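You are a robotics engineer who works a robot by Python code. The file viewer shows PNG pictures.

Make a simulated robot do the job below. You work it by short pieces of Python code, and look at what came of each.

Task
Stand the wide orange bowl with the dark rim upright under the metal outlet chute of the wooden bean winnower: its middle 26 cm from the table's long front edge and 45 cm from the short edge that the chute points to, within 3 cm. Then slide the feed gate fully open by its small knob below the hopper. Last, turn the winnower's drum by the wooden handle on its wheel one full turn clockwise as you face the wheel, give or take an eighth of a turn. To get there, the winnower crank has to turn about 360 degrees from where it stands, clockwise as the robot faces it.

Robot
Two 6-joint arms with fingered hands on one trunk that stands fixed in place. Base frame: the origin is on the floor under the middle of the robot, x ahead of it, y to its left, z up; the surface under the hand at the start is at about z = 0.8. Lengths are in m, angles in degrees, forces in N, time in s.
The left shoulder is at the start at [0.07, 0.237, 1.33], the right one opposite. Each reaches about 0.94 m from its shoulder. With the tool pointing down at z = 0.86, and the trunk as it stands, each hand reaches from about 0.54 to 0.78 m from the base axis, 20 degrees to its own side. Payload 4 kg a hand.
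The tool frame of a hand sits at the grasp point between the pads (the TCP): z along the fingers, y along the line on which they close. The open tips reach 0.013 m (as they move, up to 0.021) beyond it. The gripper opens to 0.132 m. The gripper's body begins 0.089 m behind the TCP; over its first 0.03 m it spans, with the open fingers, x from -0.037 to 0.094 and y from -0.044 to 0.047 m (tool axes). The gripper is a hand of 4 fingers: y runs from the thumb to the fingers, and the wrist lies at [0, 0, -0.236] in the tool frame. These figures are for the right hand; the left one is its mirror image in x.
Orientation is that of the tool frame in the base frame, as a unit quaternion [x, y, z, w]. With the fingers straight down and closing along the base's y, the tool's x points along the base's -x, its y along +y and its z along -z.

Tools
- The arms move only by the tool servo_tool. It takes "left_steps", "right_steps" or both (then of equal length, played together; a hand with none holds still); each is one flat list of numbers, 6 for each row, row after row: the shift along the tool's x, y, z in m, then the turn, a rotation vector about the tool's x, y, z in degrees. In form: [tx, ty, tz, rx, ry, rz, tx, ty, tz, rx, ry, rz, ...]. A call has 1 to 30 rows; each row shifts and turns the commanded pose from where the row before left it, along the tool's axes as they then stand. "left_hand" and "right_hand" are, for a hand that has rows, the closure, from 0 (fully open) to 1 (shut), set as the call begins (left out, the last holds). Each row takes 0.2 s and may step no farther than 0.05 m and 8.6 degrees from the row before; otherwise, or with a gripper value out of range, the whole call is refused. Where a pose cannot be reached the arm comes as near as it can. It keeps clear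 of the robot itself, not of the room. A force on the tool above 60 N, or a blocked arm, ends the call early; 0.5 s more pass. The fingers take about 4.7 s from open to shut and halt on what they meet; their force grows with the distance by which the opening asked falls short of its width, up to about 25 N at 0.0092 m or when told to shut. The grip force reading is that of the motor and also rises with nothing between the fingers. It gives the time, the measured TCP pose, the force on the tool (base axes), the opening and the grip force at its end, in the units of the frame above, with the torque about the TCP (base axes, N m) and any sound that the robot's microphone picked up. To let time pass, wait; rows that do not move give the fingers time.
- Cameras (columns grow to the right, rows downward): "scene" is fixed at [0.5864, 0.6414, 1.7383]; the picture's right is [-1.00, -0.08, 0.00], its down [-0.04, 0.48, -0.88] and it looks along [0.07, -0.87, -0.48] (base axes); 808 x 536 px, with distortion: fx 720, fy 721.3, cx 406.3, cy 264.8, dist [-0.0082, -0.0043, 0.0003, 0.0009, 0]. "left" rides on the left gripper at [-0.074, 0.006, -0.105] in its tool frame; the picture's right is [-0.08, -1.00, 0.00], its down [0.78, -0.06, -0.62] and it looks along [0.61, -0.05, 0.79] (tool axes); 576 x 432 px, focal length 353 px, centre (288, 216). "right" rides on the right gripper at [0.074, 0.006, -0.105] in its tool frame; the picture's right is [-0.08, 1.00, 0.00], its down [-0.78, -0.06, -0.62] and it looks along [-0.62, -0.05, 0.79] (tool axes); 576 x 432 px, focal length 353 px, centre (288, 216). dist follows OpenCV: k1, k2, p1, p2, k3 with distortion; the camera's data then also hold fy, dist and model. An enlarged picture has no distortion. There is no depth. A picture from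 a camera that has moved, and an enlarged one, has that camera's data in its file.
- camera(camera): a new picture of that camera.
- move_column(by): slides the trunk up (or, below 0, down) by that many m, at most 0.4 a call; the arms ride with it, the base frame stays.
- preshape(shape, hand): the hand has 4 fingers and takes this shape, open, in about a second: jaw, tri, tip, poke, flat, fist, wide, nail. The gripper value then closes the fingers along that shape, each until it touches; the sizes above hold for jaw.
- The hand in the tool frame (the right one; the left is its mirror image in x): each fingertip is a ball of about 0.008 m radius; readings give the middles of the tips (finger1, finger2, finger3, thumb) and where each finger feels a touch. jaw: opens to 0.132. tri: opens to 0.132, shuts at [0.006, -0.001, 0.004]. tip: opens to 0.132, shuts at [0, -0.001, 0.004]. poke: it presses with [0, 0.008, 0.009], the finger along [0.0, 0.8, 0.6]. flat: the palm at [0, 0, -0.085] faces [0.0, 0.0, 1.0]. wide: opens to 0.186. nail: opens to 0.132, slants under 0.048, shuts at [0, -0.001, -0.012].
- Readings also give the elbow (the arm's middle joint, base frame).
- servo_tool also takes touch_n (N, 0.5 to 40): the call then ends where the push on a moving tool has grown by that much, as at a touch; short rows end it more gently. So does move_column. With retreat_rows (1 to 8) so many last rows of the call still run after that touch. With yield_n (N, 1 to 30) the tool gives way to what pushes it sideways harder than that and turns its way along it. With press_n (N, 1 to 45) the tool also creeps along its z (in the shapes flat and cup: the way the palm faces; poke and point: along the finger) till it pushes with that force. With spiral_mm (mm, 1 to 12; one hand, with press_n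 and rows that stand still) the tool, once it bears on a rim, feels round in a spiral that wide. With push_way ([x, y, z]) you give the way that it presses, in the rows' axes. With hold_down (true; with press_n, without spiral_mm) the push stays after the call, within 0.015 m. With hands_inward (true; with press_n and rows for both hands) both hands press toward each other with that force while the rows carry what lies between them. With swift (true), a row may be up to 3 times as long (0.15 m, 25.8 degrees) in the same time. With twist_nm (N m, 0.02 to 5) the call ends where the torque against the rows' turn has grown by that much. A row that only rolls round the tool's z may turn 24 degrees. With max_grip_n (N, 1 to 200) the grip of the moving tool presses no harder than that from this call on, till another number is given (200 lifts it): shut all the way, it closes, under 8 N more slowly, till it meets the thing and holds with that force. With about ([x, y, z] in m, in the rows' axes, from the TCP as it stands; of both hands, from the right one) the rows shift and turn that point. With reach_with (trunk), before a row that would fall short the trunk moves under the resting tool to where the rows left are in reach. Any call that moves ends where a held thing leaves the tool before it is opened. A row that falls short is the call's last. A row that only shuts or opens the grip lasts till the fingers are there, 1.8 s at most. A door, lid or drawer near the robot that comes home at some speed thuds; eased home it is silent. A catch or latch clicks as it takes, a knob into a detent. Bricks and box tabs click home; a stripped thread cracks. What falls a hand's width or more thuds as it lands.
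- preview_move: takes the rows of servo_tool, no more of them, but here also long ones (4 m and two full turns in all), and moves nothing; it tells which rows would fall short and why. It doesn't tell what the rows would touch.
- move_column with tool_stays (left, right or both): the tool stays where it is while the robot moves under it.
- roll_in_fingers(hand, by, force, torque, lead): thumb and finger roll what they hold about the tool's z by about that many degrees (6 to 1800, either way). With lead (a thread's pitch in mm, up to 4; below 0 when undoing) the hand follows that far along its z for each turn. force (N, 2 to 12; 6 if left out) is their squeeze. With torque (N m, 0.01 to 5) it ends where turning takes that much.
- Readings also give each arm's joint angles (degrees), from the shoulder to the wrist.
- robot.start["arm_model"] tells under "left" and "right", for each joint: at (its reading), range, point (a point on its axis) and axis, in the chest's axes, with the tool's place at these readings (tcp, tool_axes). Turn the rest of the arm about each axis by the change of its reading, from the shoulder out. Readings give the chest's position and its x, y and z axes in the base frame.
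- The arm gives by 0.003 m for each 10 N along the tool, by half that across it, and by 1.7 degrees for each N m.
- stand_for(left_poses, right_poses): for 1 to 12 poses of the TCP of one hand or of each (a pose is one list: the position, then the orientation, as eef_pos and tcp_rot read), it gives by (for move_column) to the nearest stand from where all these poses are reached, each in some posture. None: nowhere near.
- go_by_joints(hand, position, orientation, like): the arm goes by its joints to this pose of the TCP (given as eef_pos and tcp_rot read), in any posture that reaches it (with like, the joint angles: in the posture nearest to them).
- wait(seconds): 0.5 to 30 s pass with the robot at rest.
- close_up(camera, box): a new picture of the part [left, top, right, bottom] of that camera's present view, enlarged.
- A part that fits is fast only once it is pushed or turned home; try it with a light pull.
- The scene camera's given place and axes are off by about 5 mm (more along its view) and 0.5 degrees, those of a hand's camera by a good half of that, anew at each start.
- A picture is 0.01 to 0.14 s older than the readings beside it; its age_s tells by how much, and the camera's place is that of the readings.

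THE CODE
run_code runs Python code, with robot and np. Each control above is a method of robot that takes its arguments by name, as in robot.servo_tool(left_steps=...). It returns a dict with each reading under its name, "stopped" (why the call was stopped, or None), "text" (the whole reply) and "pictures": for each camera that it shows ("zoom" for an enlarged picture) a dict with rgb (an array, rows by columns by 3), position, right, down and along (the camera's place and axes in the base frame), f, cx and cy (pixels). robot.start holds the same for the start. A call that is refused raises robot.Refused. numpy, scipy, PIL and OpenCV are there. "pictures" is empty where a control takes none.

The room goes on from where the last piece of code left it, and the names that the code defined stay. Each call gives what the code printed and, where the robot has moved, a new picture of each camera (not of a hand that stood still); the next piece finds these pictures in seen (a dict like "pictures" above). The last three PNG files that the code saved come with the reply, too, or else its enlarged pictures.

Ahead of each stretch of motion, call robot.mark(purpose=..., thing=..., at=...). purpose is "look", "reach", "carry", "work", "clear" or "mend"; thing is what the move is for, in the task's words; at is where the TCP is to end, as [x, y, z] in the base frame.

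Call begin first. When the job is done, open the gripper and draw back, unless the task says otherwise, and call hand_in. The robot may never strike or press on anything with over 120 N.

Request:
begin()

```text
The code runs in /workdir/runs/start0.
t: 0.0
left_eef_pos: [0.4359, 0.3696, 1.2259]
left_tcp_rot: [-0.001, 1.0, 0.0, 0.0]
left_ft_force: [-0.2, 1.0, 0.4]
left_moment: [0.0, 0.02, -0.01]
left_opening: 0.1317
left_grip_force: 0.1
left_shape: jaw
left_fingertips: [[-0.0235, 0.0741, 0.0051], [-0.0002, 0.074, 0.0047], [0.0228, 0.0743, 0.0053], [-0.001, -0.0759, 0.0038]]
left_joint angles: [-7.1, 143.0, 0.0, 118.8, -43.3, 60.6, -70.5]
left_elbow: [0.1384, 0.4539, 1.6107]
right_eef_pos: [0.407, -0.5373, 1.3028]
right_tcp_rot: [0.0, 1.0, 0.0, 0.001]
right_ft_force: [0.1, 0.7, 0.5]
right_moment: [-0.02, 0.0, -0.02]
right_opening: 0.1317
right_grip_force: 0.1
right_shape: jaw
right_fingertips: [[0.0232, 0.074, 0.0047], [-0.0007, 0.0746, 0.0041], [-0.0229, 0.0734, 0.0044], [-0.0001, -0.0751, 0.0033]]
right_joint angles: [12.3, 113.8, 0.0, 100.1, -64.5, 98.0, 99.4]
right_elbow: [0.0696, -0.5649, 1.4779]
trunk travel left (down, up): [-0.813, 0.127]
chest position: [-0.0002, -0.0002, 1.3291]
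chest axes: [[1.0, 0.0, -0.0003], [0.0, 1.0, 0.0], [0.0003, 0.0, 1.0]]
at 0 s; pictures: scene, right, left
```

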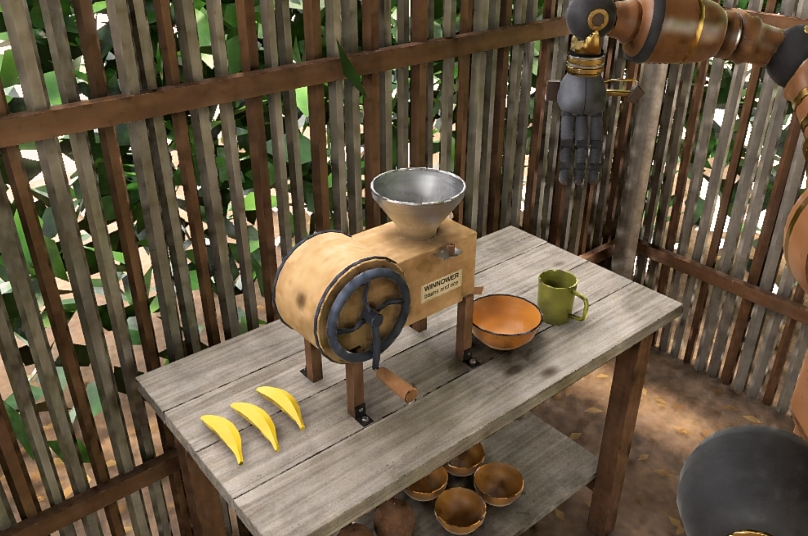

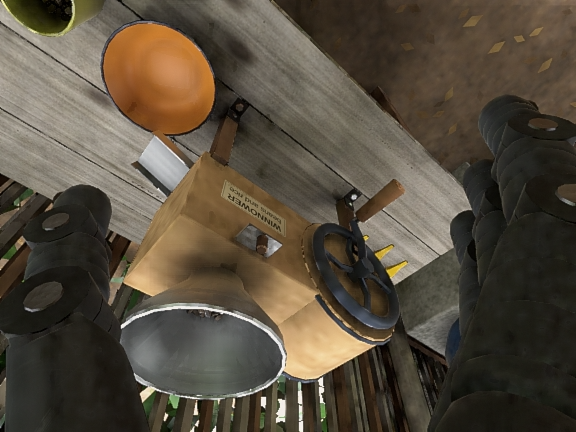

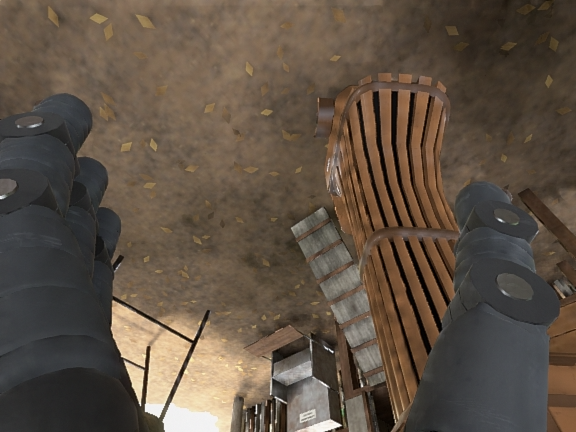

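```python
import json
from PIL import Image
S=robot.start
print([k for k in S])
print(S['arm_model'])
for k,p in S['pictures'].items():
    print(k,{a:b for a,b in p.items() if a!='rgb'})
z1=robot.close_up(camera='scene',box=[260,150,620,400])
z2=robot.close_up(camera='right',box=[60,0,320,220])
z3=robot.close_up(camera='right',box=[200,160,440,360])
```

```text
['stopped', 'text', 't', 'left_eef_pos', 'left_tcp_rot', 'left_ft_force', 'left_moment', 'left_opening', 'left_grip_force', 'left_shape', 'left_fingertips', 'left_joint angles', 'left_elbow', 'right_eef_pos', 'right_tcp_rot', 'right_ft_force', 'right_moment', 'right_opening', 'right_grip_force', 'right_shape', 'right_fingertips', 'right_joint angles', 'right_elbow', 'trunk travel left (down, up)', 'chest position', 'chest axes', 'pictures', 'arm_model']
{'left': {'at': [-7.14, 142.95, 0.0, 118.81, -43.33, 60.62, -70.52], 'range': [[-66.0, 170.0], [-23.0, 147.0], [0.0, 0.0], [2.0, 144.0], [-164.0, 164.0], [-115.0, 115.0], [-172.0, 172.0]], 'point': [[0.0697, 0.1638, 0.0003], [0.0697, 0.2368, 0.0003], [0.0803, 0.3015, 0.0854], [0.1362, 0.4527, 0.2802], [0.2437, 0.4375, 0.2464], [0.4345, 0.37, 0.1325], [0.4346, 0.37, 0.0775]], 'axis': [[0.0, -1.0, 0.0], [0.9923, 0.0, -0.1241], [0.0, 0.0, 0.0], [-0.0747, 0.7981, -0.5978], [-0.8217, 0.2904, 0.4904], [0.3333, 0.9428, 0.0002], [-0.0003, -0.0001, 1.0]], 'slides': [False, False, False, False, False, False, False], 'tcp': [0.4346, 0.37, -0.1038], 'tool_axes': [[-1.0, -0.0001, -0.0003], [-0.0001, 1.0, 0.0001], [0.0003, 0.0001, -1.0]]}, 'right': {'at': [12.32, 113.83, 0.0, 100.14, -64.53, 98.04, 99.35], 'range': [[-66.0, 170.0], [-23.0, 147.0], [0.0, 0.0], [2.0, 144.0], [-164.0, 164.0], [-115.0, 115.0], [-172.0, 172.0]], 'point': [[0.0697, -0.1637, 0.0003], [0.0697, -0.2367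, 0.0003], [0.0604, -0.335, 0.0427], [0.0693, -0.5645, 0.1484], [0.1788, -0.5751, 0.1771], [0.4057, -0.5377, 0.2098], [0.4058, -0.5377, 0.1548]], 'axis': [[0.0, -1.0, 0.0], [-0.9769, 0.0, -0.2136], [0.0, 0.0, 0.0], [-0.1954, 0.404, 0.8936], [0.9769, 0.161, 0.1408], [-0.1626, 0.9867, -0.0004], [0.0009, -0.0003, -1.0]], 'slides': [False, False, False, False, False, False, False], 'tcp': [0.4059, -0.5377, -0.0265], 'tool_axes': [[-1.0, -0.0001, -0.0009], [-0.0001, 1.0, -0.0003], [0.0009, -0.0003, -1.0]]}}
scene {'position': array([0.5864, 0.6414, 1.7383]), 'right': array([-0.9966, -0.0826,  0.    ]), 'down': array([-0.0397,  0.4793, -0.8768]), 'along': array([ 0.0724, -0.8738, -0.4809]), 'f': 720.0, 'cx': 406.3, 'cy': 264.8, 'fy': 721.3, 'dist': array([-0.0082, -0.0043,  0.0003,  0.0009,  0.    ]), 'model': 'radial', 'age_s': 0.115}
right {'position': array([ 0.3311, -0.5333,  1.4081]), 'right': array([ 7.78e-02,  9.97e-01, -9.00e-04]), 'down': array([ 0.7852, -0.0607,  0.6162]), 'along': array([ 0.6143, -0.0486, -0.7876]), 'f': 353.1, 'cx': 288.0, 'cy': 216.0, 'age_s': 0.12}
left {'position': array([0.5092, 0.3752, 1.3317]), 'right': array([ 7.70e-02, -9.97e-01, -6.00e-04]), 'down': array([-0.7854, -0.061 ,  0.616 ]), 'along': array([-0.6141, -0.047 , -0.7877]), 'f': 353.1, 'cx': 288.0, 'cy': 216.0, 'age_s': 0.11}
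at 0 s; pictures: 002_zoom.png, 003_zoom.png, 004_zoom.png
```

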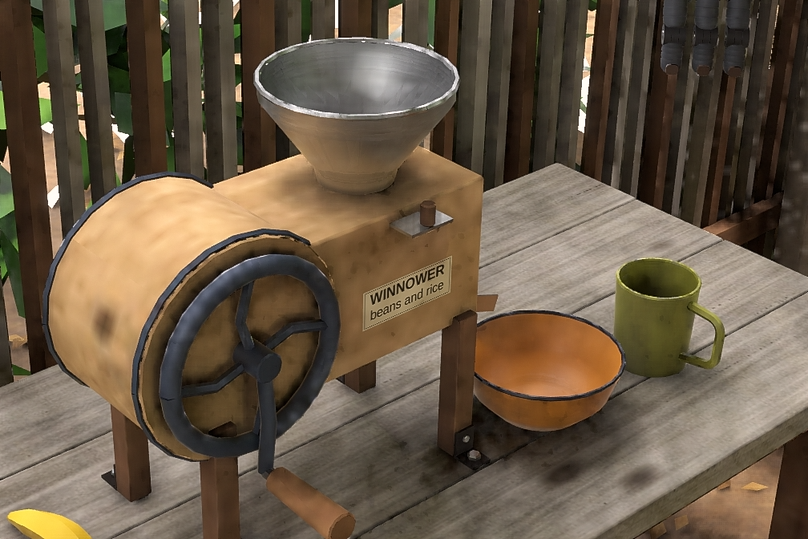

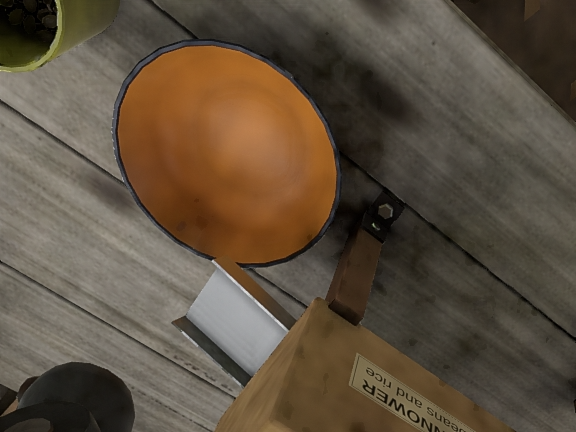

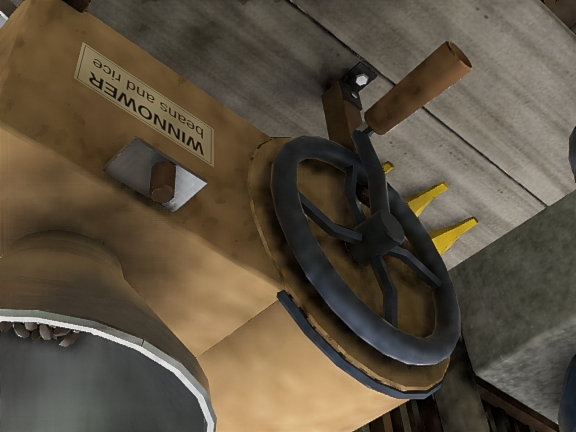

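```python
import cv2
from scipy.spatial.transform import Rotation as R
P0=S['pictures']
def ray(p,u,v):
    if 'dist' in p and p.get('dist') is not None and np.any(p['dist']):
        K=np.array([[p['f'],0,p['cx']],[0,p.get('fy',p['f']),p['cy']],[0,0,1.]])
        x,y=cv2.undistortPoints(np.array([[[u,v]]],float),K,np.array(p['dist']))[0,0]
    else:
        x=(u-p['cx'])/p['f']; y=(v-p['cy'])/p.get('fy',p['f'])
    d=x*np.array(p['right'])+y*np.array(p['down'])+np.array(p['along'])
    return np.array(p['position']),d/np.linalg.norm(d)
def proj(p,X):
    d=np.array(X)-p['position']
    M=np.array([p['right'],p['down'],p['along']]).T
    c=np.linalg.solve(M,d)
    x,y=c[0]/c[2],c[1]/c[2]
    if 'dist' in p and p.get('dist') is not None:
        k1,k2,p1,p2,k3=p['dist']; r2=x*x+y*y
        s=1+k1*r2+k2*r2*r2
        x,y=x*s+2*p1*x*y+p2*(r2+2*x*x),y*s+p1*(r2+2*y*y)+2*p2*x*y
    return np.array([p['cx']+p['f']*x,p['cy']+p.get('fy',p['f'])*y])
def onz(p,u,v,z):
    o,d=ray(p,u,v); return o+d*(z-o[2])/d[2]
def tri(*obs):
    A=np.zeros((3,3));b=np.zeros(3);rs=[]
    for p,u,v in obs:
        o,d=ray(p,u,v);M=np.eye(3)-np.outer(d,d);A+=M;b+=M@o;rs.append((o,M))
    X=np.linalg.solve(A,b)
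    return X,[round(float(np.linalg.norm(M@(X-o))),4) for o,M in rs]
def zoom(cam,box,name=None):
    p=robot.close_up(camera=cam,box=box)['pictures']['zoom']
    return p
np.set_printoptions(precision=4,suppress=True)
print({a:b for a,b in z1['pictures']['zoom'].items() if a!='rgb'})
sA=zoom('scene',[410,220,560,320])
sB=zoom('scene',[310,260,470,430])
sC=zoom('scene',[450,275,600,375])
```

```text
{'position': array([0.5864, 0.6414, 1.7383]), 'right': array([-0.9966, -0.0826,  0.    ]), 'down': array([-0.0397,  0.4793, -0.8768]), 'along': array([ 0.0724, -0.8738, -0.4809]), 'f': 1552.8, 'cx': 331.4, 'cy': 247.4, 'age_s': 0.115}
at 0 s; pictures: 005_zoom.png, 006_zoom.png, 007_zoom.png
```

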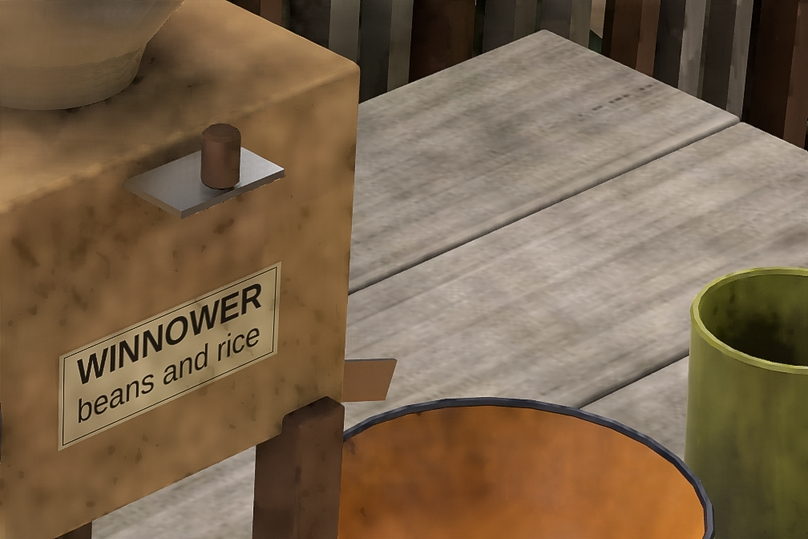

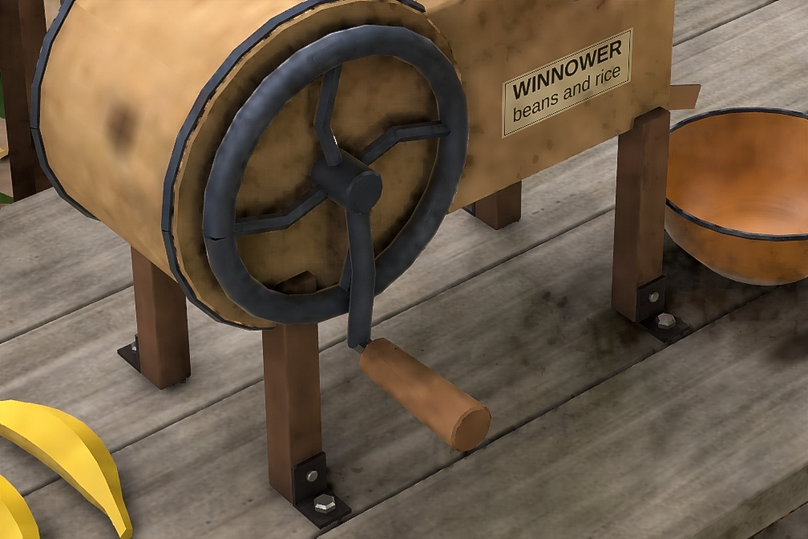

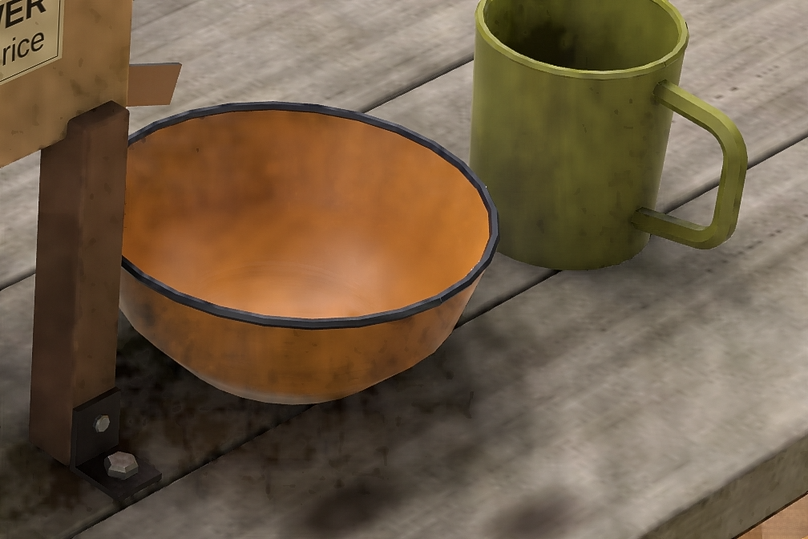

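```python
rA=zoom('right',[205,170,325,260])
rB=zoom('right',[310,170,430,260])
rC=zoom('right',[120,90,260,195])
```

```text
at 0 s; pictures: 008_zoom.png, 009_zoom.png, 010_zoom.png
```

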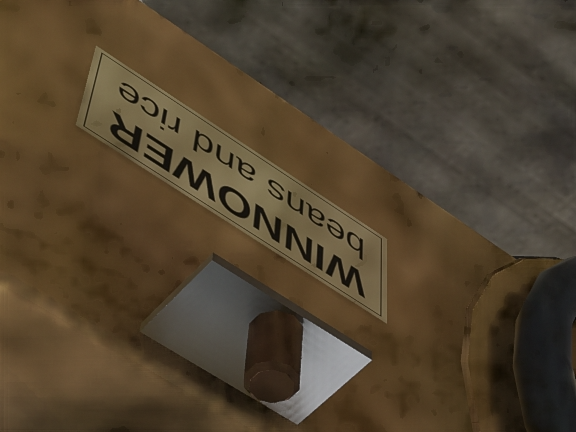

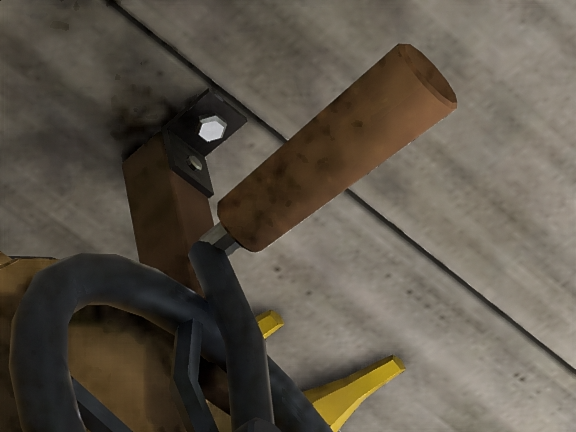

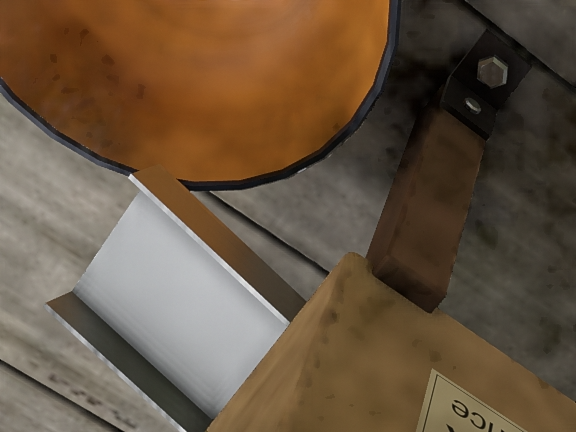

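```python
sD=zoom('scene',[580,260,730,360])
sE=zoom('scene',[110,340,260,440])
sF=zoom('scene',[200,400,404,536])
```

```text
at 0 s; pictures: 011_zoom.png, 012_zoom.png, 013_zoom.png
```

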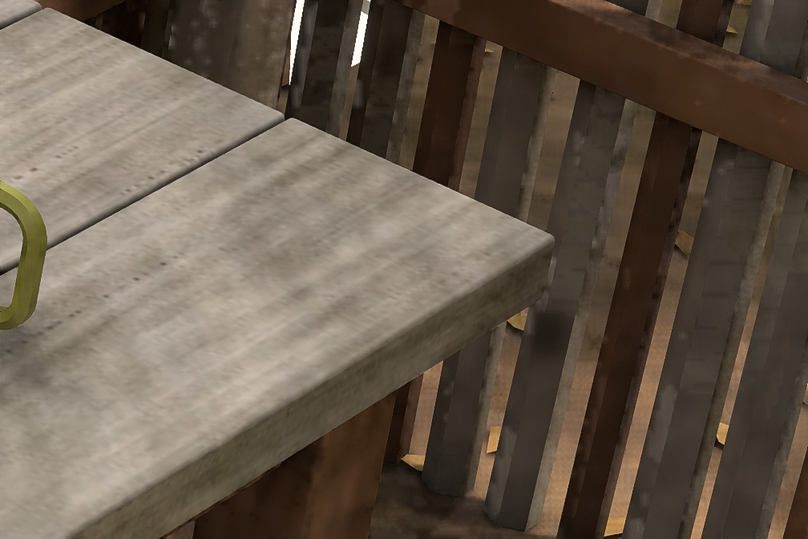

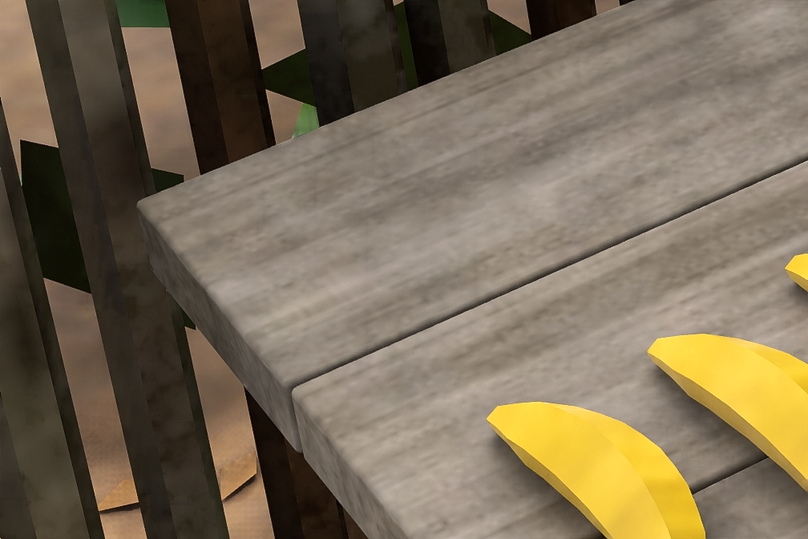

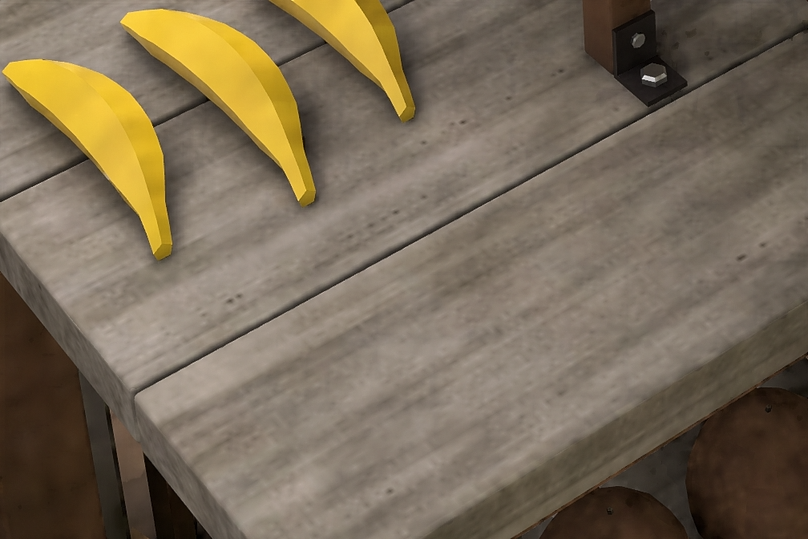

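```python
Z3=z3['pictures']['zoom'];Z2=z2['pictures']['zoom'];Z1=z1['pictures']['zoom']
F={'boltR':((sC,121,461),(rC,492,71)),
'boltL':((sB,324,502),(rB,211,129)),
'boltRu':((sC,102,423),(rC,473,106)),
'boltLu':((sB,313,476),(rB,196,163)),
'labTR':((sA,281,260),(rA,76,125)),
'labBR':((sA,277,355),(rA,97,45)),
'labTL':((sA,59,356),(rA,387,323)),
'labBL':((sA,58,452),(rA,386,238)),
'gFR':((sA,284,169),(rA,213,259)),
'gFL':((sA,182,211),(rA,372,360)),
'gBL':((sA,125,181),(rA,297,424)),
'knobtop':((sA,221,131),(rA,270,386)),
'hend':((sB,472,428),(rB,431,74)),
'hbase':((sB,374,357),(rB,237,226)),
'hub':((sB,366,191),(Z3,391,227)),
'chute':((sA,396,358),(rC,130,176)),
'ban1':((sF,407,114),(rB,277,319)),
}
T={}
for k,o in F.items():
    T[k],e=tri(*o);print(k,T[k],e)
for z in (0.79,0.8,0.81):
    FR=onz(sD,555,236,z);BR=onz(sA,545,29,z);BL=onz(sE,137,203,z);fe=onz(sF,400,530,z)
    print(z,FR,BR,BL,np.linalg.norm(FR-BR),np.linalg.norm(BL-BR),np.degrees(np.arctan2(*(BL-BR)[1::-1])),np.degrees(np.arctan2(*(FR-BR)[1::-1])),np.degrees(np.arctan2(*(fe-FR)[1::-1])))
```

```text
boltR [ 0.5507 -0.6347  0.8076] [0.0027, 0.0027]
boltL [ 0.7576 -0.4297  0.8073] [0.0022, 0.0022]
boltRu [ 0.5594 -0.6426  0.8206] [0.0034, 0.0034]
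boltLu [ 0.7652 -0.4377  0.8206] [0.0023, 0.0023]
labTR [ 0.581 -0.639  1.033] [0.0029, 0.0029]
labBR [ 0.5814 -0.6392  0.9916] [0.0033, 0.0033]
labTL [ 0.6592 -0.5619  1.0322] [0.0024, 0.0024]
labBL [ 0.6594 -0.5624  0.9914] [0.0027, 0.0027]
gFR [ 0.5813 -0.5967  1.0936] [0.0027, 0.0027]
gFL [ 0.6166 -0.5617  1.0938] [0.0027, 0.0027]
gBL [ 0.6376 -0.583   1.0937] [0.0027, 0.0027]
knobtop [ 0.6041 -0.5846  1.1144] [0.0028, 0.0028]
hend [ 0.6629 -0.3736  0.9158] [0.002, 0.002]
hbase [ 0.7258 -0.4368  0.9142] [0.0023, 0.0023]
hub [ 0.729  -0.4419  1.0278] [0.0025, 0.0025]
chute [ 0.5322 -0.7465  0.9298] [0.0035, 0.0035]
ban1 [ 0.8725 -0.394   0.8042] [0.0019, 0.0019]
0.79 [ 0.0246 -0.9375  0.79  ] [ 0.4317 -1.3566  0.79  ] [ 1.2646 -0.5357  0.79  ] 0.5842415531217791 1.1694844203715142 44.583285790588384 134.16412474403552 44.19791853278258
0.8 [ 0.0305 -0.9208  0.8   ] [ 0.4333 -1.3355  0.8   ] [ 1.2575 -0.5233  0.8   ] 0.578080617203591 1.1571519894912918 44.583285790588384 134.1641247440355 44.19791853278257
0.81 [ 0.0365 -0.9042  0.81  ] [ 0.4349 -1.3145  0.81  ] [ 1.2503 -0.5109  0.81  ] 0.5719196812854026 1.1448195586110688 44.583285790588384 134.16412474403552 44.19791853278259
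at 0 s; pictures: none, as the robot has not moved
```

```python
from scipy.optimize import least_squares
th=np.radians(44.7);U=np.array([np.cos(th),np.sin(th),0]);N=np.array([-np.sin(th),np.cos(th),0]);Zv=np.array([0,0,1.])
O=onz(sD,555,236,0.8);O[2]=0
def tb(X): 
    d=np.array(X)-O; return np.array([d@U,-d@N,d[2]])
def bs(a,b,z): return O+a*U-b*N+z*Zv
for k in T: print(k,tb(T[k]))
def fitcirc(obs,x0):
    def res(x):
        r=[]
        for p,pts in obs:
            for u,v in pts:
                X=onz(p,u,v,x[2]); r.append(np.linalg.norm(X[:2]-x[:2])-x[3])
        return r
    s=least_squares(res,x0);return s.x,np.std(s.fun)
bS=[(130,139),(200,111),(272,104),(350,115),(430,144),(480,186),(495,225),(480,270),(425,304),(350,322),(280,322),(200,305),(150,282),(125,262)]
bR=[(195,42),(240,49),(290,78),(325,122),(339,170),(333,215),(305,247),(260,265),(185,244),(145,210),(122,170),(114,122),(130,78),(160,51)]
b,e=fitcirc([(sC,bS),(Z2,bR)],[0.45,-0.72,0.86,0.08]);print('bowl',b,e,tb(b[:3]))
for z in (0.855,0.86,0.865,0.87):
  for p,pts in [(sC,bS),(Z2,bR)]:
    X=np.array([onz(p,u,v,z) for u,v in pts]);s=least_squares(lambda x:np.linalg.norm(X[:,:2]-x[:2],axis=1)-x[2],[.45,-.7,.08]);print(z,s.x,np.std(s.fun))
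hS=[(256,76),(285,48),(350,38),(410,46),(450,66),(458,85),(430,107),(370,117),(310,111),(268,95)]
hR=[(122,330),(160,308),(215,306),(265,328),(285,360),(270,387),(220,398),(165,392),(135,375)]
h,e=fitcirc([(Z1,hS),(P0['right'],hR)],[0.66,-0.66,1.2,0.09]);print('hopper',h,e,tb(h[:3]))
print('chute pts',[tb(onz(rC,u,v,0.93)) for u,v in [(130,176),(46,303)]])
print('front edge in right cam',[tb(onz(P0['right'],u,v,0.8)) for u,v in [(272,0),(370,95),(460,182)]])
print('front edge in Z2',[tb(onz(Z2,u,v,0.8)) for u,v in [(451,0),(575,120)]])
rD=zoom('right',[0,0,140,105])
sG=zoom('scene',[520,60,670,200])
sH=zoom('scene',[500,250,620,340])
```

```text
boltR [0.571  0.1625 0.8076]
boltL [0.8623 0.1623 0.8073]
boltRu [0.5717 0.1742 0.8206]
boltLu [0.862  0.1733 0.8206]
labTR [0.5896 0.1869 1.033 ]
labBR [0.5896 0.1873 0.9916]
labTL [0.6993 0.1871 1.0322]
labBL [0.6991 0.1876 0.9914]
gFR [0.6195 0.157  1.0936]
gFL [0.6692 0.1569 1.0938]
gBL [0.6691 0.1869 1.0937]
knobtop [0.6442 0.1644 1.1144]
hend [0.8344 0.0558 0.9158]
hbase [0.8347 0.145  0.9142]
hub [0.8333 0.1509 1.0278]
chute [0.4792 0.229  0.9298]
ban1 [0.969  0.2178 0.8042]
bowl [ 0.4839 -0.7392  0.8637  0.084 ] 0.002490571947479355 [0.45   0.1897 0.8637]
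0.855 [ 0.4792 -0.7518  0.0848] 0.000576576530410025
0.855 [ 0.4895 -0.7435  0.0852] 0.0006206515864554108
0.86 [ 0.4798 -0.7439  0.0844] 0.0005733127665108568
0.86 [ 0.4881 -0.7416  0.0844] 0.0006150409230450325
0.865 [ 0.4804 -0.736   0.0839] 0.0005700490026118103
0.865 [ 0.4867 -0.7397  0.0836] 0.0006094302596346291
0.87 [ 0.481  -0.7281  0.0834] 0.0005667852387127759
0.87 [ 0.4852 -0.7378  0.0828] 0.0006038195962242835
hopper [ 0.6731 -0.6493  1.2054  0.0904] 0.0030491856381313583 [0.6477 0.2589 1.2054]
chute pts [array([0.4804, 0.2328, 0.93  ]), array([0.4808, 0.2999, 0.93  ])]
front edge in right cam [array([0.5138, 0.0049, 0.8   ]), array([0.7307, 0.0034, 0.8   ]), array([1.0039, 0.0011, 0.8   ])]
front edge in Z2 [array([0.515 , 0.0039, 0.8   ]), array([0.6469, 0.0028, 0.8   ])]
at 0 s; pictures: 014_zoom.png, 015_zoom.png, 016_zoom.png
```

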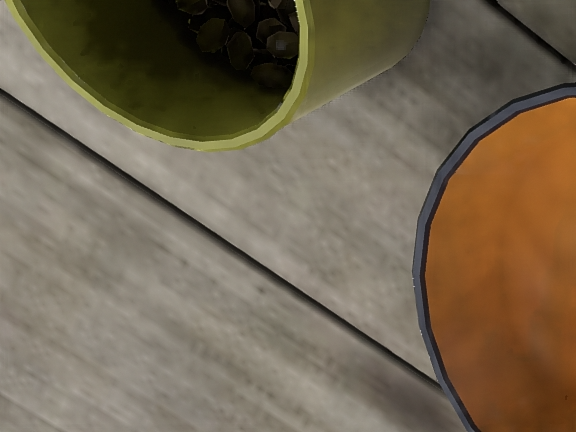

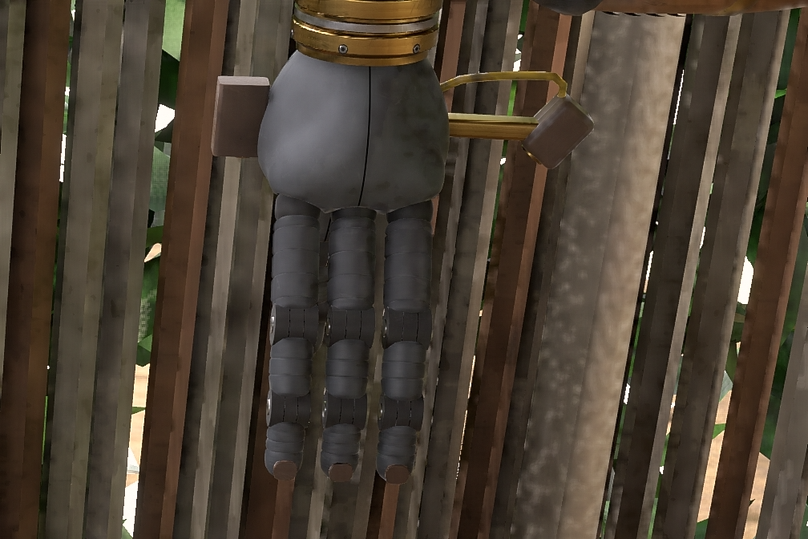

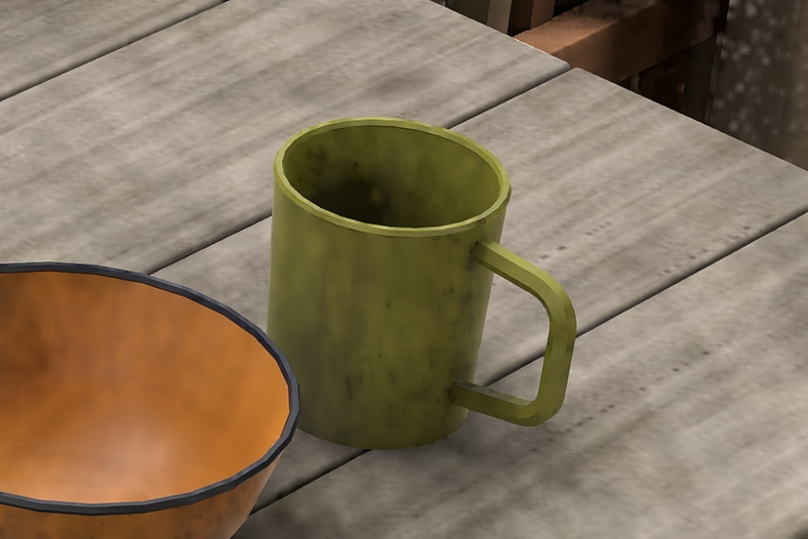

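```python
Rt=R.from_quat(S['right_tcp_rot']).as_matrix()
for f in S['right_fingertips']:
    X=np.array(S['right_eef_pos'])+Rt@np.array(f);print(X,proj(sG,X))
print('cam',proj(sG,P0['right']['position']),sG['f'])
# mug
mS=[(275,165),(300,130),(370,118),(450,130),(500,160),(510,190),(480,225),(410,236),(340,225),(290,198)]
for z in (0.9,0.91,0.92):
    X=np.array([onz(sH,u,v,z) for u,v in mS]);s=least_squares(lambda x:np.linalg.norm(X[:,:2]-x[:2],axis=1)-x[2],[.35,-.8,.04]);print(z,s.x,tb([*s.x[:2],z]))
X=np.array([onz(sH,u,v,0.8) for u,v in [(300,429),(340,444),(390,449),(435,442),(462,425)]]);s=least_squares(lambda x:np.linalg.norm(X[:,:2]-x[:2],axis=1)-x[2],[.35,-.85,.04]);print(s.x,tb([*s.x[:2],.8]))
print('mug handle',tb(onz(sH,575,320,0.88)))
# bowl profile
c=np.array([0.4803,-0.7375])
for u,v in [(480,280),(455,328),(437,352),(390,376),(345,396),(300,404)]:
    print((u,v),[ (z,round(float(np.linalg.norm(onz(sC,u,v,z)[:2]-c)),4)) for z in (0.8,0.81,0.82,0.83,0.84,0.85,0.86)])
print('box top corner',tb(tri((sA,357,66),(P0['right'],180,215))[0]))
AM=S['arm_model']['right']
def fk(q,chest=np.array(S['chest position']),full=False):
    Rm=np.eye(3);t=np.zeros(3);pts=[]
    for i in range(7):
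        ax=np.array(AM['axis'][i]);p=np.array(AM['point'][i])
        pts.append(Rm@p+t+chest)
        if not ax.any():continue
        r=R.from_rotvec(ax/np.linalg.norm(ax)*np.radians(q[i]-AM['at'][i])).as_matrix()
        t=t+Rm@(p-r@p);Rm=Rm@r
    pos=Rm@np.array(AM['tcp'])+t+chest;rot=Rm@np.array(AM['tool_axes']).T
    return (pos,rot,pts) if full else (pos,rot)
idx=[0,1,3,4,5,6]
lo=np.array(AM['range'])[idx,0];hi=np.array(AM['range'])[idx,1]
def ik(pos,rot,q0,chest=np.array(S['chest position'])):
    def ex(x): q=np.zeros(7);q[idx]=x;return q
    def res(x):
        p,r=fk(ex(x),chest);return np.r_[(p-pos)*3,R.from_matrix(rot.T@r).as_rotvec()]
    s=least_squares(res,np.clip(np.array(q0)[idx],lo+.01,hi-.01),bounds=(lo,hi));return ex(s.x),np.linalg.norm(s.fun)
def allik(pos,rot,chest=np.array(S['chest position']),n=30):
    out=[];rg=np.random.default_rng(0)
    for i in range(n):
        q0=np.zeros(7);q0[idx]=rg.uniform(lo,hi);q,e=ik(pos,rot,q0,chest)
        if e<1e-3 and not any(np.abs(q-o).max()<2 for o in out):out.append(q)
    return out
def frame(z,y):
    z=np.array(z,float);z/=np.linalg.norm(z);y=np.array(y,float);y-=z*(y@z);y/=np.linalg.norm(y);return np.array([np.cross(y,z),y,z]).T
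def down(t): return -Zv*np.cos(np.radians(t))-N*np.sin(np.radians(t))
Rb=frame(down(20),N)
for nm,p,r in [('bowl',bs(.45,.11,.85),Rb),('bowl2',bs(.45,.18,.85),Rb),('knob',bs(.644,.164,1.106),frame(down(65),-U)),('knobo',bs(.644,.10,1.106),frame(down(65),-U)),('knobflip',bs(.644,.164,1.106),frame(down(65),U)),
  ('cr bot',bs(.834,.1,.915),frame(down(90),-U)),('cr left',bs(.947,.1,1.028),frame(down(90),-U)),('cr top',bs(.834,.1,1.141),frame(down(90),-U)),('cr right',bs(.72,.1,1.028),frame(down(90),-U))]:
    print(nm,p)
    for q in allik(p,r,n=16):print('   ',q.round(0),fk(q,full=True)[2][3])
```

```text
[ 0.3838 -0.4633  1.2981] [376.1485 464.9038]
[ 0.4077 -0.4627  1.2987] [318.8172 462.2256]
[ 0.4299 -0.4639  1.2984] [265.0017 460.0739]
[ 0.4071 -0.6124  1.2995] [281.9729 340.0278]
cam [511.8348 162.6018] 2768.0
0.9 [ 0.3538 -0.8411  0.0461] [0.2858 0.1707 0.9   ]
0.91 [ 0.3565 -0.8234  0.0456] [0.3002 0.16   0.91  ]
0.92 [ 0.3593 -0.8057  0.045 ] [0.3147 0.1494 0.92  ]
[ 0.3537 -0.8402  0.0409] [0.2864 0.17   0.8   ]
mug handle [0.2899 0.0767 0.88  ]
(480, 280) [(0.8, 0.101), (0.81, 0.0924), (0.82, 0.0858), (0.83, 0.0815), (0.84, 0.08), (0.85, 0.0814), (0.86, 0.0856)]
(455, 328) [(0.8, 0.075), (0.81, 0.0721), (0.82, 0.0723), (0.83, 0.0754), (0.84, 0.0812), (0.85, 0.0892), (0.86, 0.0988)]
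(437, 352) [(0.8, 0.0654), (0.81, 0.0667), (0.82, 0.071), (0.83, 0.0779), (0.84, 0.0868), (0.85, 0.0972), (0.86, 0.1085)]
(390, 376) [(0.8, 0.0512), (0.81, 0.0585), (0.82, 0.0682), (0.83, 0.0794), (0.84, 0.0915), (0.85, 0.1042), (0.86, 0.1174)]
(345, 396) [(0.8, 0.0485), (0.81, 0.0606), (0.82, 0.0735), (0.83, 0.0869), (0.84, 0.1005), (0.85, 0.1143), (0.86, 0.1282)]
(300, 404) [(0.8, 0.0493), (0.81, 0.0632), (0.82, 0.0773), (0.83, 0.0914), (0.84, 0.1056), (0.85, 0.1198), (0.86, 0.1339)]
box top corner [0.5508 0.1901 1.1013]
bowl [ 0.4278 -0.6825  0.85  ]
    [ -19.   70.    0.   86. -125.   55.   49.] [ 0.0579 -0.5732  1.2024]
    [ -19.   70.    0.   86.   55.  -55. -131.] [ 0.058  -0.5732  1.2023]
bowl2 [ 0.477  -0.7323  0.85  ]
    [   3.   58.    0.   67. -131.   64.   29.] [ 0.1124 -0.5394  1.1395]
    [   3.   58.    0.   67.   49.  -64. -151.] [ 0.1125 -0.5393  1.1395]
knob [ 0.6037 -0.5844  1.106 ]
    [ -44.  132.    0.  111. -158.   60.   51.] [ 0.2604 -0.5013  1.4811]
    [  8.  48.   0. 111.  -3. -76. 147.] [ 0.136  -0.5013  1.0947]
knobo [ 0.5586 -0.5389  1.106 ]
    [ -42.  131.    0.  123. -158.   70.   53.] [ 0.25   -0.5057  1.4861]
    [  1.  49.   0. 123.  -6. -84. 152.] [ 0.1067 -0.5057  1.0932]
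knobflip [ 0.6037 -0.5844  1.106 ]
    [  8.  48.   0. 111.  -3. -76. -33.] [ 0.136  -0.5014  1.0949]
    [ -44.  132.    0.  111. -158.   60. -129.] [ 0.2602 -0.5015  1.4811]
    [-44. 132.   0. 111.  22. -60.  51.] [ 0.2603 -0.5014  1.4811]
cr bot [ 0.6937 -0.4053  0.915 ]
    [15.  0.  0. 67. 83. 46. 11.] [ 0.1931 -0.2372  0.9916]
    [  15.    0.    0.   67.  -98.  -46. -169.] [ 0.1932 -0.2372  0.9916]
cr left [ 0.774  -0.3258  1.028 ]
    [28. -9.  0. 66. 86. 49. -6.] [ 0.2658 -0.1832  1.0328]
cr top [ 0.6937 -0.4053  1.141 ]
    [ 19.   0.   0. 101. -64. -52. 142.] [ 0.2147 -0.2373  1.0003]
    [ 19.   0.   0. 101. 116.  52. -38.] [ 0.2146 -0.2374  1.0003]
cr right [ 0.6127 -0.4855  1.028 ]
    [  1.  15.   0. 102. 116.  50. -17.] [ 0.1065 -0.3278  0.9833]
    [  1.  15.   0. 102. -64. -50. 163.] [ 0.1066 -0.3277  0.9833]
at 0 s; pictures: none, as the robot has not moved
```

```python
# bundle adjust: each camera gets a small correction in its own axes
def cor(p,x):
    M=np.array([p['right'],p['down'],p['along']]).T
    M2=M@R.from_rotvec(x[3:]).as_matrix();q=dict(p)
    q['position']=np.array(p['position'])+M@x[:3];q['right'],q['down'],q['along']=M2.T;return q
def iss(p): return np.linalg.norm(np.array(p['position'])-P0['scene']['position'])<1e-3
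CAL=np.zeros(12)
def C(p,x=None):
    x=CAL if x is None else x
    return cor(p,x[:6] if iss(p) else x[6:12])
KN=[(sG,396,466,np.array([0.384,-0.4633,1.298])),(sG,339,464,np.array([0.407,-0.4633,1.298])),(sG,284,462,np.array([0.430,-0.4633,1.298]))]
F={k:list(v) for k,v in F.items()}
def bundle():
    global CAL,T
    ks=list(F)
    x0=np.r_[CAL,np.concatenate([tri(*F[k])[0] for k in ks])]
    def res(x):
        r=list(x[:12]/np.r_[.004,.004,.007,[np.radians(.4)]*3,.0025,.0025,.004,[np.radians(.25)]*3])
        for p,u,v,X in KN: r+=list((proj(C(p,x),X)-[u,v])/p['f']/0.0012)
        for i,k in enumerate(ks):
            for p,u,v in F[k]: r+=list((proj(C(p,x),x[12+3*i:15+3*i])-[u,v])/p['f']/(0.0006 if iss(p) else 0.002))
        return r
    s=least_squares(res,x0);CAL=s.x[:12];T={k:s.x[12+3*i:15+3*i] for i,k in enumerate(ks)}
    print('cost',s.cost,'cal',CAL)
bundle()
d=T['boltL']-T['boltR'];print(np.degrees(np.arctan2(d[1],d[0])))
zt=0.8
FR=onz(C(sD),555,236,zt);BR=onz(C(sA),545,29,zt);BL=onz(C(sE),137,203,zt);fe=onz(C(sF),400,530,zt)
print(FR,np.degrees(np.arctan2(*(BL-BR)[1::-1])),np.degrees(np.arctan2(*(FR-BR)[1::-1])),np.degrees(np.arctan2(*(fe-FR)[1::-1])))
th=np.radians(45.0);U=np.array([np.cos(th),np.sin(th),0]);N=np.array([-np.sin(th),np.cos(th),0]);O=FR.copy();O[2]=0
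for k in T: print(k,T[k],tb(T[k]))
b,e=fitcirc([(C(sC),bS),(C(Z2),bR)],[0.45,-0.72,0.86,0.08]);print('bowl',b,e,tb(b[:3]))
print('front edge in right cam',[tb(onz(C(P0['right']),u,v,0.8)) for u,v in [(272,0),(370,95),(460,182)]])
ch=np.array(S['chest position'])
kn=T['knobtop']-[0,0,.008]
for dz in (0,0.1):
 for tilt in (45,55,65,80):
  for yaw in (0,15,30):
    r=R.from_rotvec([0,0,np.radians(yaw)]).as_matrix()@frame(down(tilt),-U)
    o=[]
    for p in (kn,kn+N*.07):
        q,e=ik(p,r@R.from_rotvec([0,0,np.pi]).as_matrix(),[8,48,0,111,-3,-76,-33],ch+[0,0,dz]); q[4]-=180;q[5]*=-1;q[6]+=0;o.append((q.round(0),round(e,3)))
    print(dz,tilt,yaw,o)
```

```text
cost 1.3905171874601614 cal [-0.0015  0.0001  0.0003 -0.0002 -0.0049 -0.0032  0.0002 -0.0001  0.0025
 -0.0009 -0.0002  0.0004]
44.877997170844395
[ 0.0409 -0.9237  0.8   ] 44.9352939048402 134.53601414229317 44.54275660725926
boltR [ 0.5565 -0.6362  0.8044] [0.5679 0.1613 0.8044]
boltL [ 0.7635 -0.43    0.8039] [0.8601 0.1619 0.8039]
boltRu [ 0.5652 -0.6441  0.8172] [0.5685 0.173  0.8172]
boltLu [ 0.7712 -0.438   0.8171] [0.8598 0.1729 0.8171]
labTR [ 0.5875 -0.6411  1.0292] [0.5864 0.1867 1.0292]
labBR [ 0.5877 -0.6411  0.9878] [0.5864 0.1868 0.9878]
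labTL [ 0.6658 -0.5631  1.0287] [0.6968 0.1869 1.0287]
labBL [ 0.6659 -0.5636  0.9878] [0.6965 0.1873 0.9878]
gFR [ 0.5878 -0.5984  1.0901] [0.6167 0.1567 1.0901]
gFL [ 0.6231 -0.5629  1.0904] [0.6668 0.1566 1.0904]
gBL [ 0.6445 -0.5845  1.0901] [0.6666 0.1869 1.0901]
knobtop [ 0.6108 -0.5861  1.1109] [0.6417 0.1643 1.1109]
hend [ 0.6682 -0.3738  0.9133] [0.8324 0.0548 0.9133]
hbase [ 0.7318 -0.4371  0.911 ] [0.8326 0.1444 0.911 ]
hub [ 0.7352 -0.442   1.0248] [0.8315 0.1503 1.0248]
chute [ 0.5386 -0.7495  0.9255] [0.4751 0.2287 0.9255]
ban1 [ 0.8789 -0.3941  0.8005] [0.9671 0.218  0.8005]
bowl [ 0.489  -0.7401  0.8623  0.0839] 0.0006293000611450102 [0.4467 0.187  0.8623]
front edge in right cam [array([ 0.5099, -0.0006,  0.8   ]), array([ 0.726 , -0.0009,  0.8   ]), array([ 0.9986, -0.0016,  0.8   ])]
0 45 0 [(array([  22.,   48.,    0.,  103., -164.,   91.,  -44.]), np.float64(0.0)), (array([  13.,   52.,    0.,  117., -161.,   97.,  -34.]), np.float64(0.0))]
0 45 15 [(array([  14.,   60.,    0.,  104., -146.,   76.,  -49.]), np.float64(0.0)), (array([   0.,   74.,    0.,  118., -142.,   73.,  -29.]), np.float64(0.0))]
0 45 30 [(array([   6.,   72.,    0.,  101., -127.,   59.,  -60.]), np.float64(0.0)), (array([ -10.,   90.,    0.,  114., -130.,   51.,  -35.]), np.float64(0.058))]
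0 55 0 [(array([  15.,   48.,    0.,  107., -172.,   83.,  -39.]), np.float64(0.0)), (array([   7.,   51.,    0.,  121., -173.,   90.,  -31.]), np.float64(0.0))]
0 55 15 [(array([   5.,   64.,    0.,  108., -154.,   65.,  -38.]), np.float64(0.0)), (array([ -16.,   90.,    0.,  122., -156.,   61.,   -4.]), np.float64(0.001))]
0 55 30 [(array([ -14.,   90.,    0.,  105., -141.,   35.,  -30.]), np.float64(0.009)), (array([ -16.,   90.,    0.,  117., -151.,   46.,  -17.]), np.float64(0.099))]
0 65 0 [(array([   9.,   46.,    0.,  110., -184.,   75.,  -34.]), np.float64(0.0)), (array([   2.,   47.,    0.,  122., -186.,   83.,  -29.]), np.float64(0.0))]
0 65 15 [(array([  -3.,   66.,    0.,  111., -169.,   57.,  -26.]), np.float64(0.0)), (array([ -22.,   90.,    0.,  124., -174.,   61.,    8.]), np.float64(0.0))]
0 65 30 [(array([ -21.,   90.,    0.,  107., -170.,   31.,   -3.]), np.float64(0.029)), (array([ -24.,   90.,    0.,  119., -177.,   45.,    4.]), np.float64(0.11))]
0 80 0 [(array([   3.,   42.,    0.,  109., -205.,   63.,  -25.]), np.float64(0.0)), (array([  -4.,   40.,    0.,  121., -209.,   71.,  -24.]), np.float64(0.0))]
0 80 15 [(array([  -8.,   60.,    0.,  110., -196.,   49.,  -12.]), np.float64(0.0)), (array([ -19.,   67.,    0.,  123., -201.,   60.,   -1.]), np.float64(0.0))]
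0 80 30 [(array([ -30.,   90.,    0.,  107., -213.,   37.,   35.]), np.float64(0.001)), (array([ -35.,   90.,    0.,  118., -213.,   51.,   32.]), np.float64(0.07))]
0.1 45 0 [(array([  14.,   42.,    0.,   98., -170.,   79.,  -42.]), np.float64(0.0)), (array([   4.,   44.,    0.,  112., -171.,   85.,  -34.]), np.float64(0.0))]
0.1 45 15 [(array([   7.,   52.,    0.,   99., -154.,   67.,  -50.]), np.float64(0.0)), (array([  -4.,   58.,    0.,  113., -156.,   69.,  -36.]), np.float64(0.0))]
0.1 45 30 [(array([   2.,   61.,    0.,   96., -137.,   53.,  -64.]), np.float64(0.0)), (array([ -16.,   76.,    0.,  111., -143.,   47.,  -38.]), np.float64(0.0))]
0.1 55 0 [(array([   8.,   41.,    0.,  101., -181.,   71.,  -37.]), np.float64(0.0)), (array([  -0.,   41.,    0.,  114., -184.,   78.,  -31.]), np.float64(0.0))]
0.1 55 15 [(array([   1.,   52.,    0.,  102., -165.,   57.,  -41.]), np.float64(0.0)), (array([ -10.,   58.,    0.,  115., -170.,   62.,  -28.]), np.float64(0.0))]
0.1 55 30 [(array([  -6.,   63.,    0.,   99., -148.,   39.,  -52.]), np.float64(0.0)), (array([ -26.,   81.,    0.,  113., -167.,   38.,  -13.]), np.float64(0.0))]
0.1 65 0 [(array([   4.,   38.,    0.,  101., -194.,   63.,  -31.]), np.float64(0.0)), (array([  -4.,   37.,    0.,  114., -198.,   70.,  -28.]), np.float64(0.0))]
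0.1 65 15 [(array([  -4.,   50.,    0.,  103., -181.,   48.,  -31.]), np.float64(0.0)), (array([ -14.,   53.,    0.,  115., -187.,   55.,  -21.]), np.float64(0.0))]
0.1 65 30 [(array([ -12.,   62.,    0.,  100., -168.,   29.,  -35.]), np.float64(0.0)), (array([ -28.,   75.,    0.,  113., -189.,   36.,   -0.]), np.float64(0.0))]
0.1 80 0 [(array([   1.,   33.,    0.,   98., -218.,   52.,  -17.]), np.float64(0.0)), (array([  -8.,   30.,    0.,  110., -222.,   58.,  -18.]), np.float64(0.0))]
0.1 80 15 [(array([  -7.,   44.,    0.,   99., -211.,   37.,  -12.]), np.float64(0.0)), (array([ -17.,   44.,    0.,  111., -215.,   45.,   -8.]), np.float64(0.0))]
0.1 80 30 [(array([ -13.,   55.,    0.,   96., -214.,   20.,    2.]), np.float64(0.0)), (array([ -26.,   60.,    0.,  109., -222.,   31.,   13.]), np.float64(0.0))]
at 0 s; pictures: none, as the robot has not moved
```

```python
from scipy.spatial.transform import Slerp
last=S
def cur(): return np.array(last['right_eef_pos']),R.from_quat(last['right_tcp_rot']).as_matrix()
def torows(poses,start=None):
    p,r=start or cur();o=[]
    for p2,r2 in poses:
        o+=list(r.T@(p2-p))+list(np.degrees(R.from_matrix(r.T@r2).as_rotvec()));p,r=p2,r2
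    return [float(v) for v in o]
def line(a,b,step=0.03,ang=6,n=None):
    rv=R.from_matrix(a[1].T@b[1]).as_rotvec()
    n=n or int(max(1,np.ceil(np.linalg.norm(b[0]-a[0])/step),np.ceil(np.degrees(np.linalg.norm(rv))/ang)))
    return [(a[0]+(b[0]-a[0])*i/n,a[1]@R.from_rotvec(rv*i/n).as_matrix()) for i in range(1,n+1)]
def show(r):
    global last
    last=r
    print('stopped',r['stopped'],'t',r['t'],'tb',tb(r['right_eef_pos']))
    print('\n'.join(l for l in r['text'].split('\n') if not l.startswith('left_') and not l.startswith('chest axes')))
Rb=frame(down(15),N)
bc=b[:3].copy()
G=np.array([bc[0],bc[1],0.846])+N*0.080
pre=G-Rb[:,2]*0.075
print(G,pre)
print(robot.preview_move(right_steps=torows(line(cur(),(pre,Rb))+line((pre,Rb),(G,Rb))))['text'])
q0=np.array(S['right_joint angles']);q1,e=ik(pre,Rb,[-19,70,0,86,-125,55,49]);print(q1,e)
print(allik(pre,Rb))
for s in np.linspace(0,1,9):
    p,r,pts=fk(q0+(q1-q0)*s,full=True);print(tb(p),r[:,2],tb(pts[5]))
q=q0
for p,r in line(cur(),(pre,Rb))+line((pre,Rb),(G,Rb)):
    q,e=ik(p,r,q);print(q.round(0),round(e,4))
```

```text
[ 0.4324 -0.6835  0.846 ] [ 0.4187 -0.6698  0.9184]
right hand would fall short: row 2, 3, 4, 5, 6, 7, 8, 9, 10, 11, 12, 13, 14, 15, 16, 17 (row 2: joint 5 at its end (1 is at the shoulder); short by 0.003 m and 0.0 degrees; another posture of the arm reaches the last pose; with reach_with the robot looks for a place from which the rows are in reach)
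right fingertips at the last pose, as now bent (base frame): [[0.365, -0.651, 0.823], [0.381, -0.635, 0.823], [0.398, -0.618, 0.823], [0.483, -0.736, 0.862]]
[ -30.3499   90.0079    0.       89.8235 -103.5346   50.897    52.7229] 0.043259993320684365
[]
[ 0.5309 -0.0147  1.3024] [ 0.0014  0.001  -1.    ] [ 0.5305 -0.0147  1.5387]
[0.5382 0.0165 1.2575] [ 0.0313 -0.0128 -0.9994] [0.5351 0.0092 1.4937]
[0.5407 0.0436 1.2099] [ 0.0585 -0.0308 -0.9978] [0.5361 0.0287 1.4457]
[0.5383 0.0661 1.1604] [ 0.0829 -0.0525 -0.9952] [0.5332 0.0435 1.3956]
[0.5309 0.0835 1.1098] [ 0.1043 -0.0771 -0.9916] [0.5263 0.0532 1.3441]
[0.5185 0.0955 1.0587] [ 0.1228 -0.1037 -0.987 ] [0.5153 0.0577 1.292 ]
[0.5013 0.1018 1.0082] [ 0.1386 -0.1311 -0.9816] [0.5    0.0567 1.2402]
[0.4795 0.102  0.959 ] [ 0.1518 -0.1582 -0.9757] [0.4806 0.0503 1.1896]
[0.4535 0.0962 0.9121] [ 0.1627 -0.1837 -0.9694] [0.457  0.0383 1.1412]
[ 15. 106.   0. 102. -72. 101.  98.] 0.0
[ 25.  90.   0. 103. -86. 114.  97.] 0.0054
[ 21.  90.   0. 103. -89. 110.  93.] 0.037
[ 16.  90.   0. 102. -91. 107.  88.] 0.0642
[ 12.  90.   0. 101. -93. 102.  84.] 0.0867
[  7.  90.   0. 100. -95.  98.  80.] 0.1042
[  3.  90.   0.  99. -96.  93.  76.] 0.1166
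[ -2.  90.   0.  98. -98.  88.  72.] 0.1237
[ -7.  90.   0.  96. -99.  82.  69.] 0.1252
[ -11.   90.    0.   95. -100.   77.   65.] 0.121
[ -16.   90.    0.   94. -101.   71.   62.] 0.111
[ -21.   90.    0.   92. -102.   64.   59.] 0.0948
[ -26.   90.    0.   91. -103.   58.   56.] 0.0723
[ -30.   90.    0.   90. -104.   51.   53.] 0.0433
[ -30.   86.    0.   89. -107.   50.   52.] 0.0
[ -17.   72.    0.   85. -117.   60.   45.] 0.0
[ -11.   65.    0.   81. -123.   63.   40.] 0.0
at 0 s; pictures: scene
```

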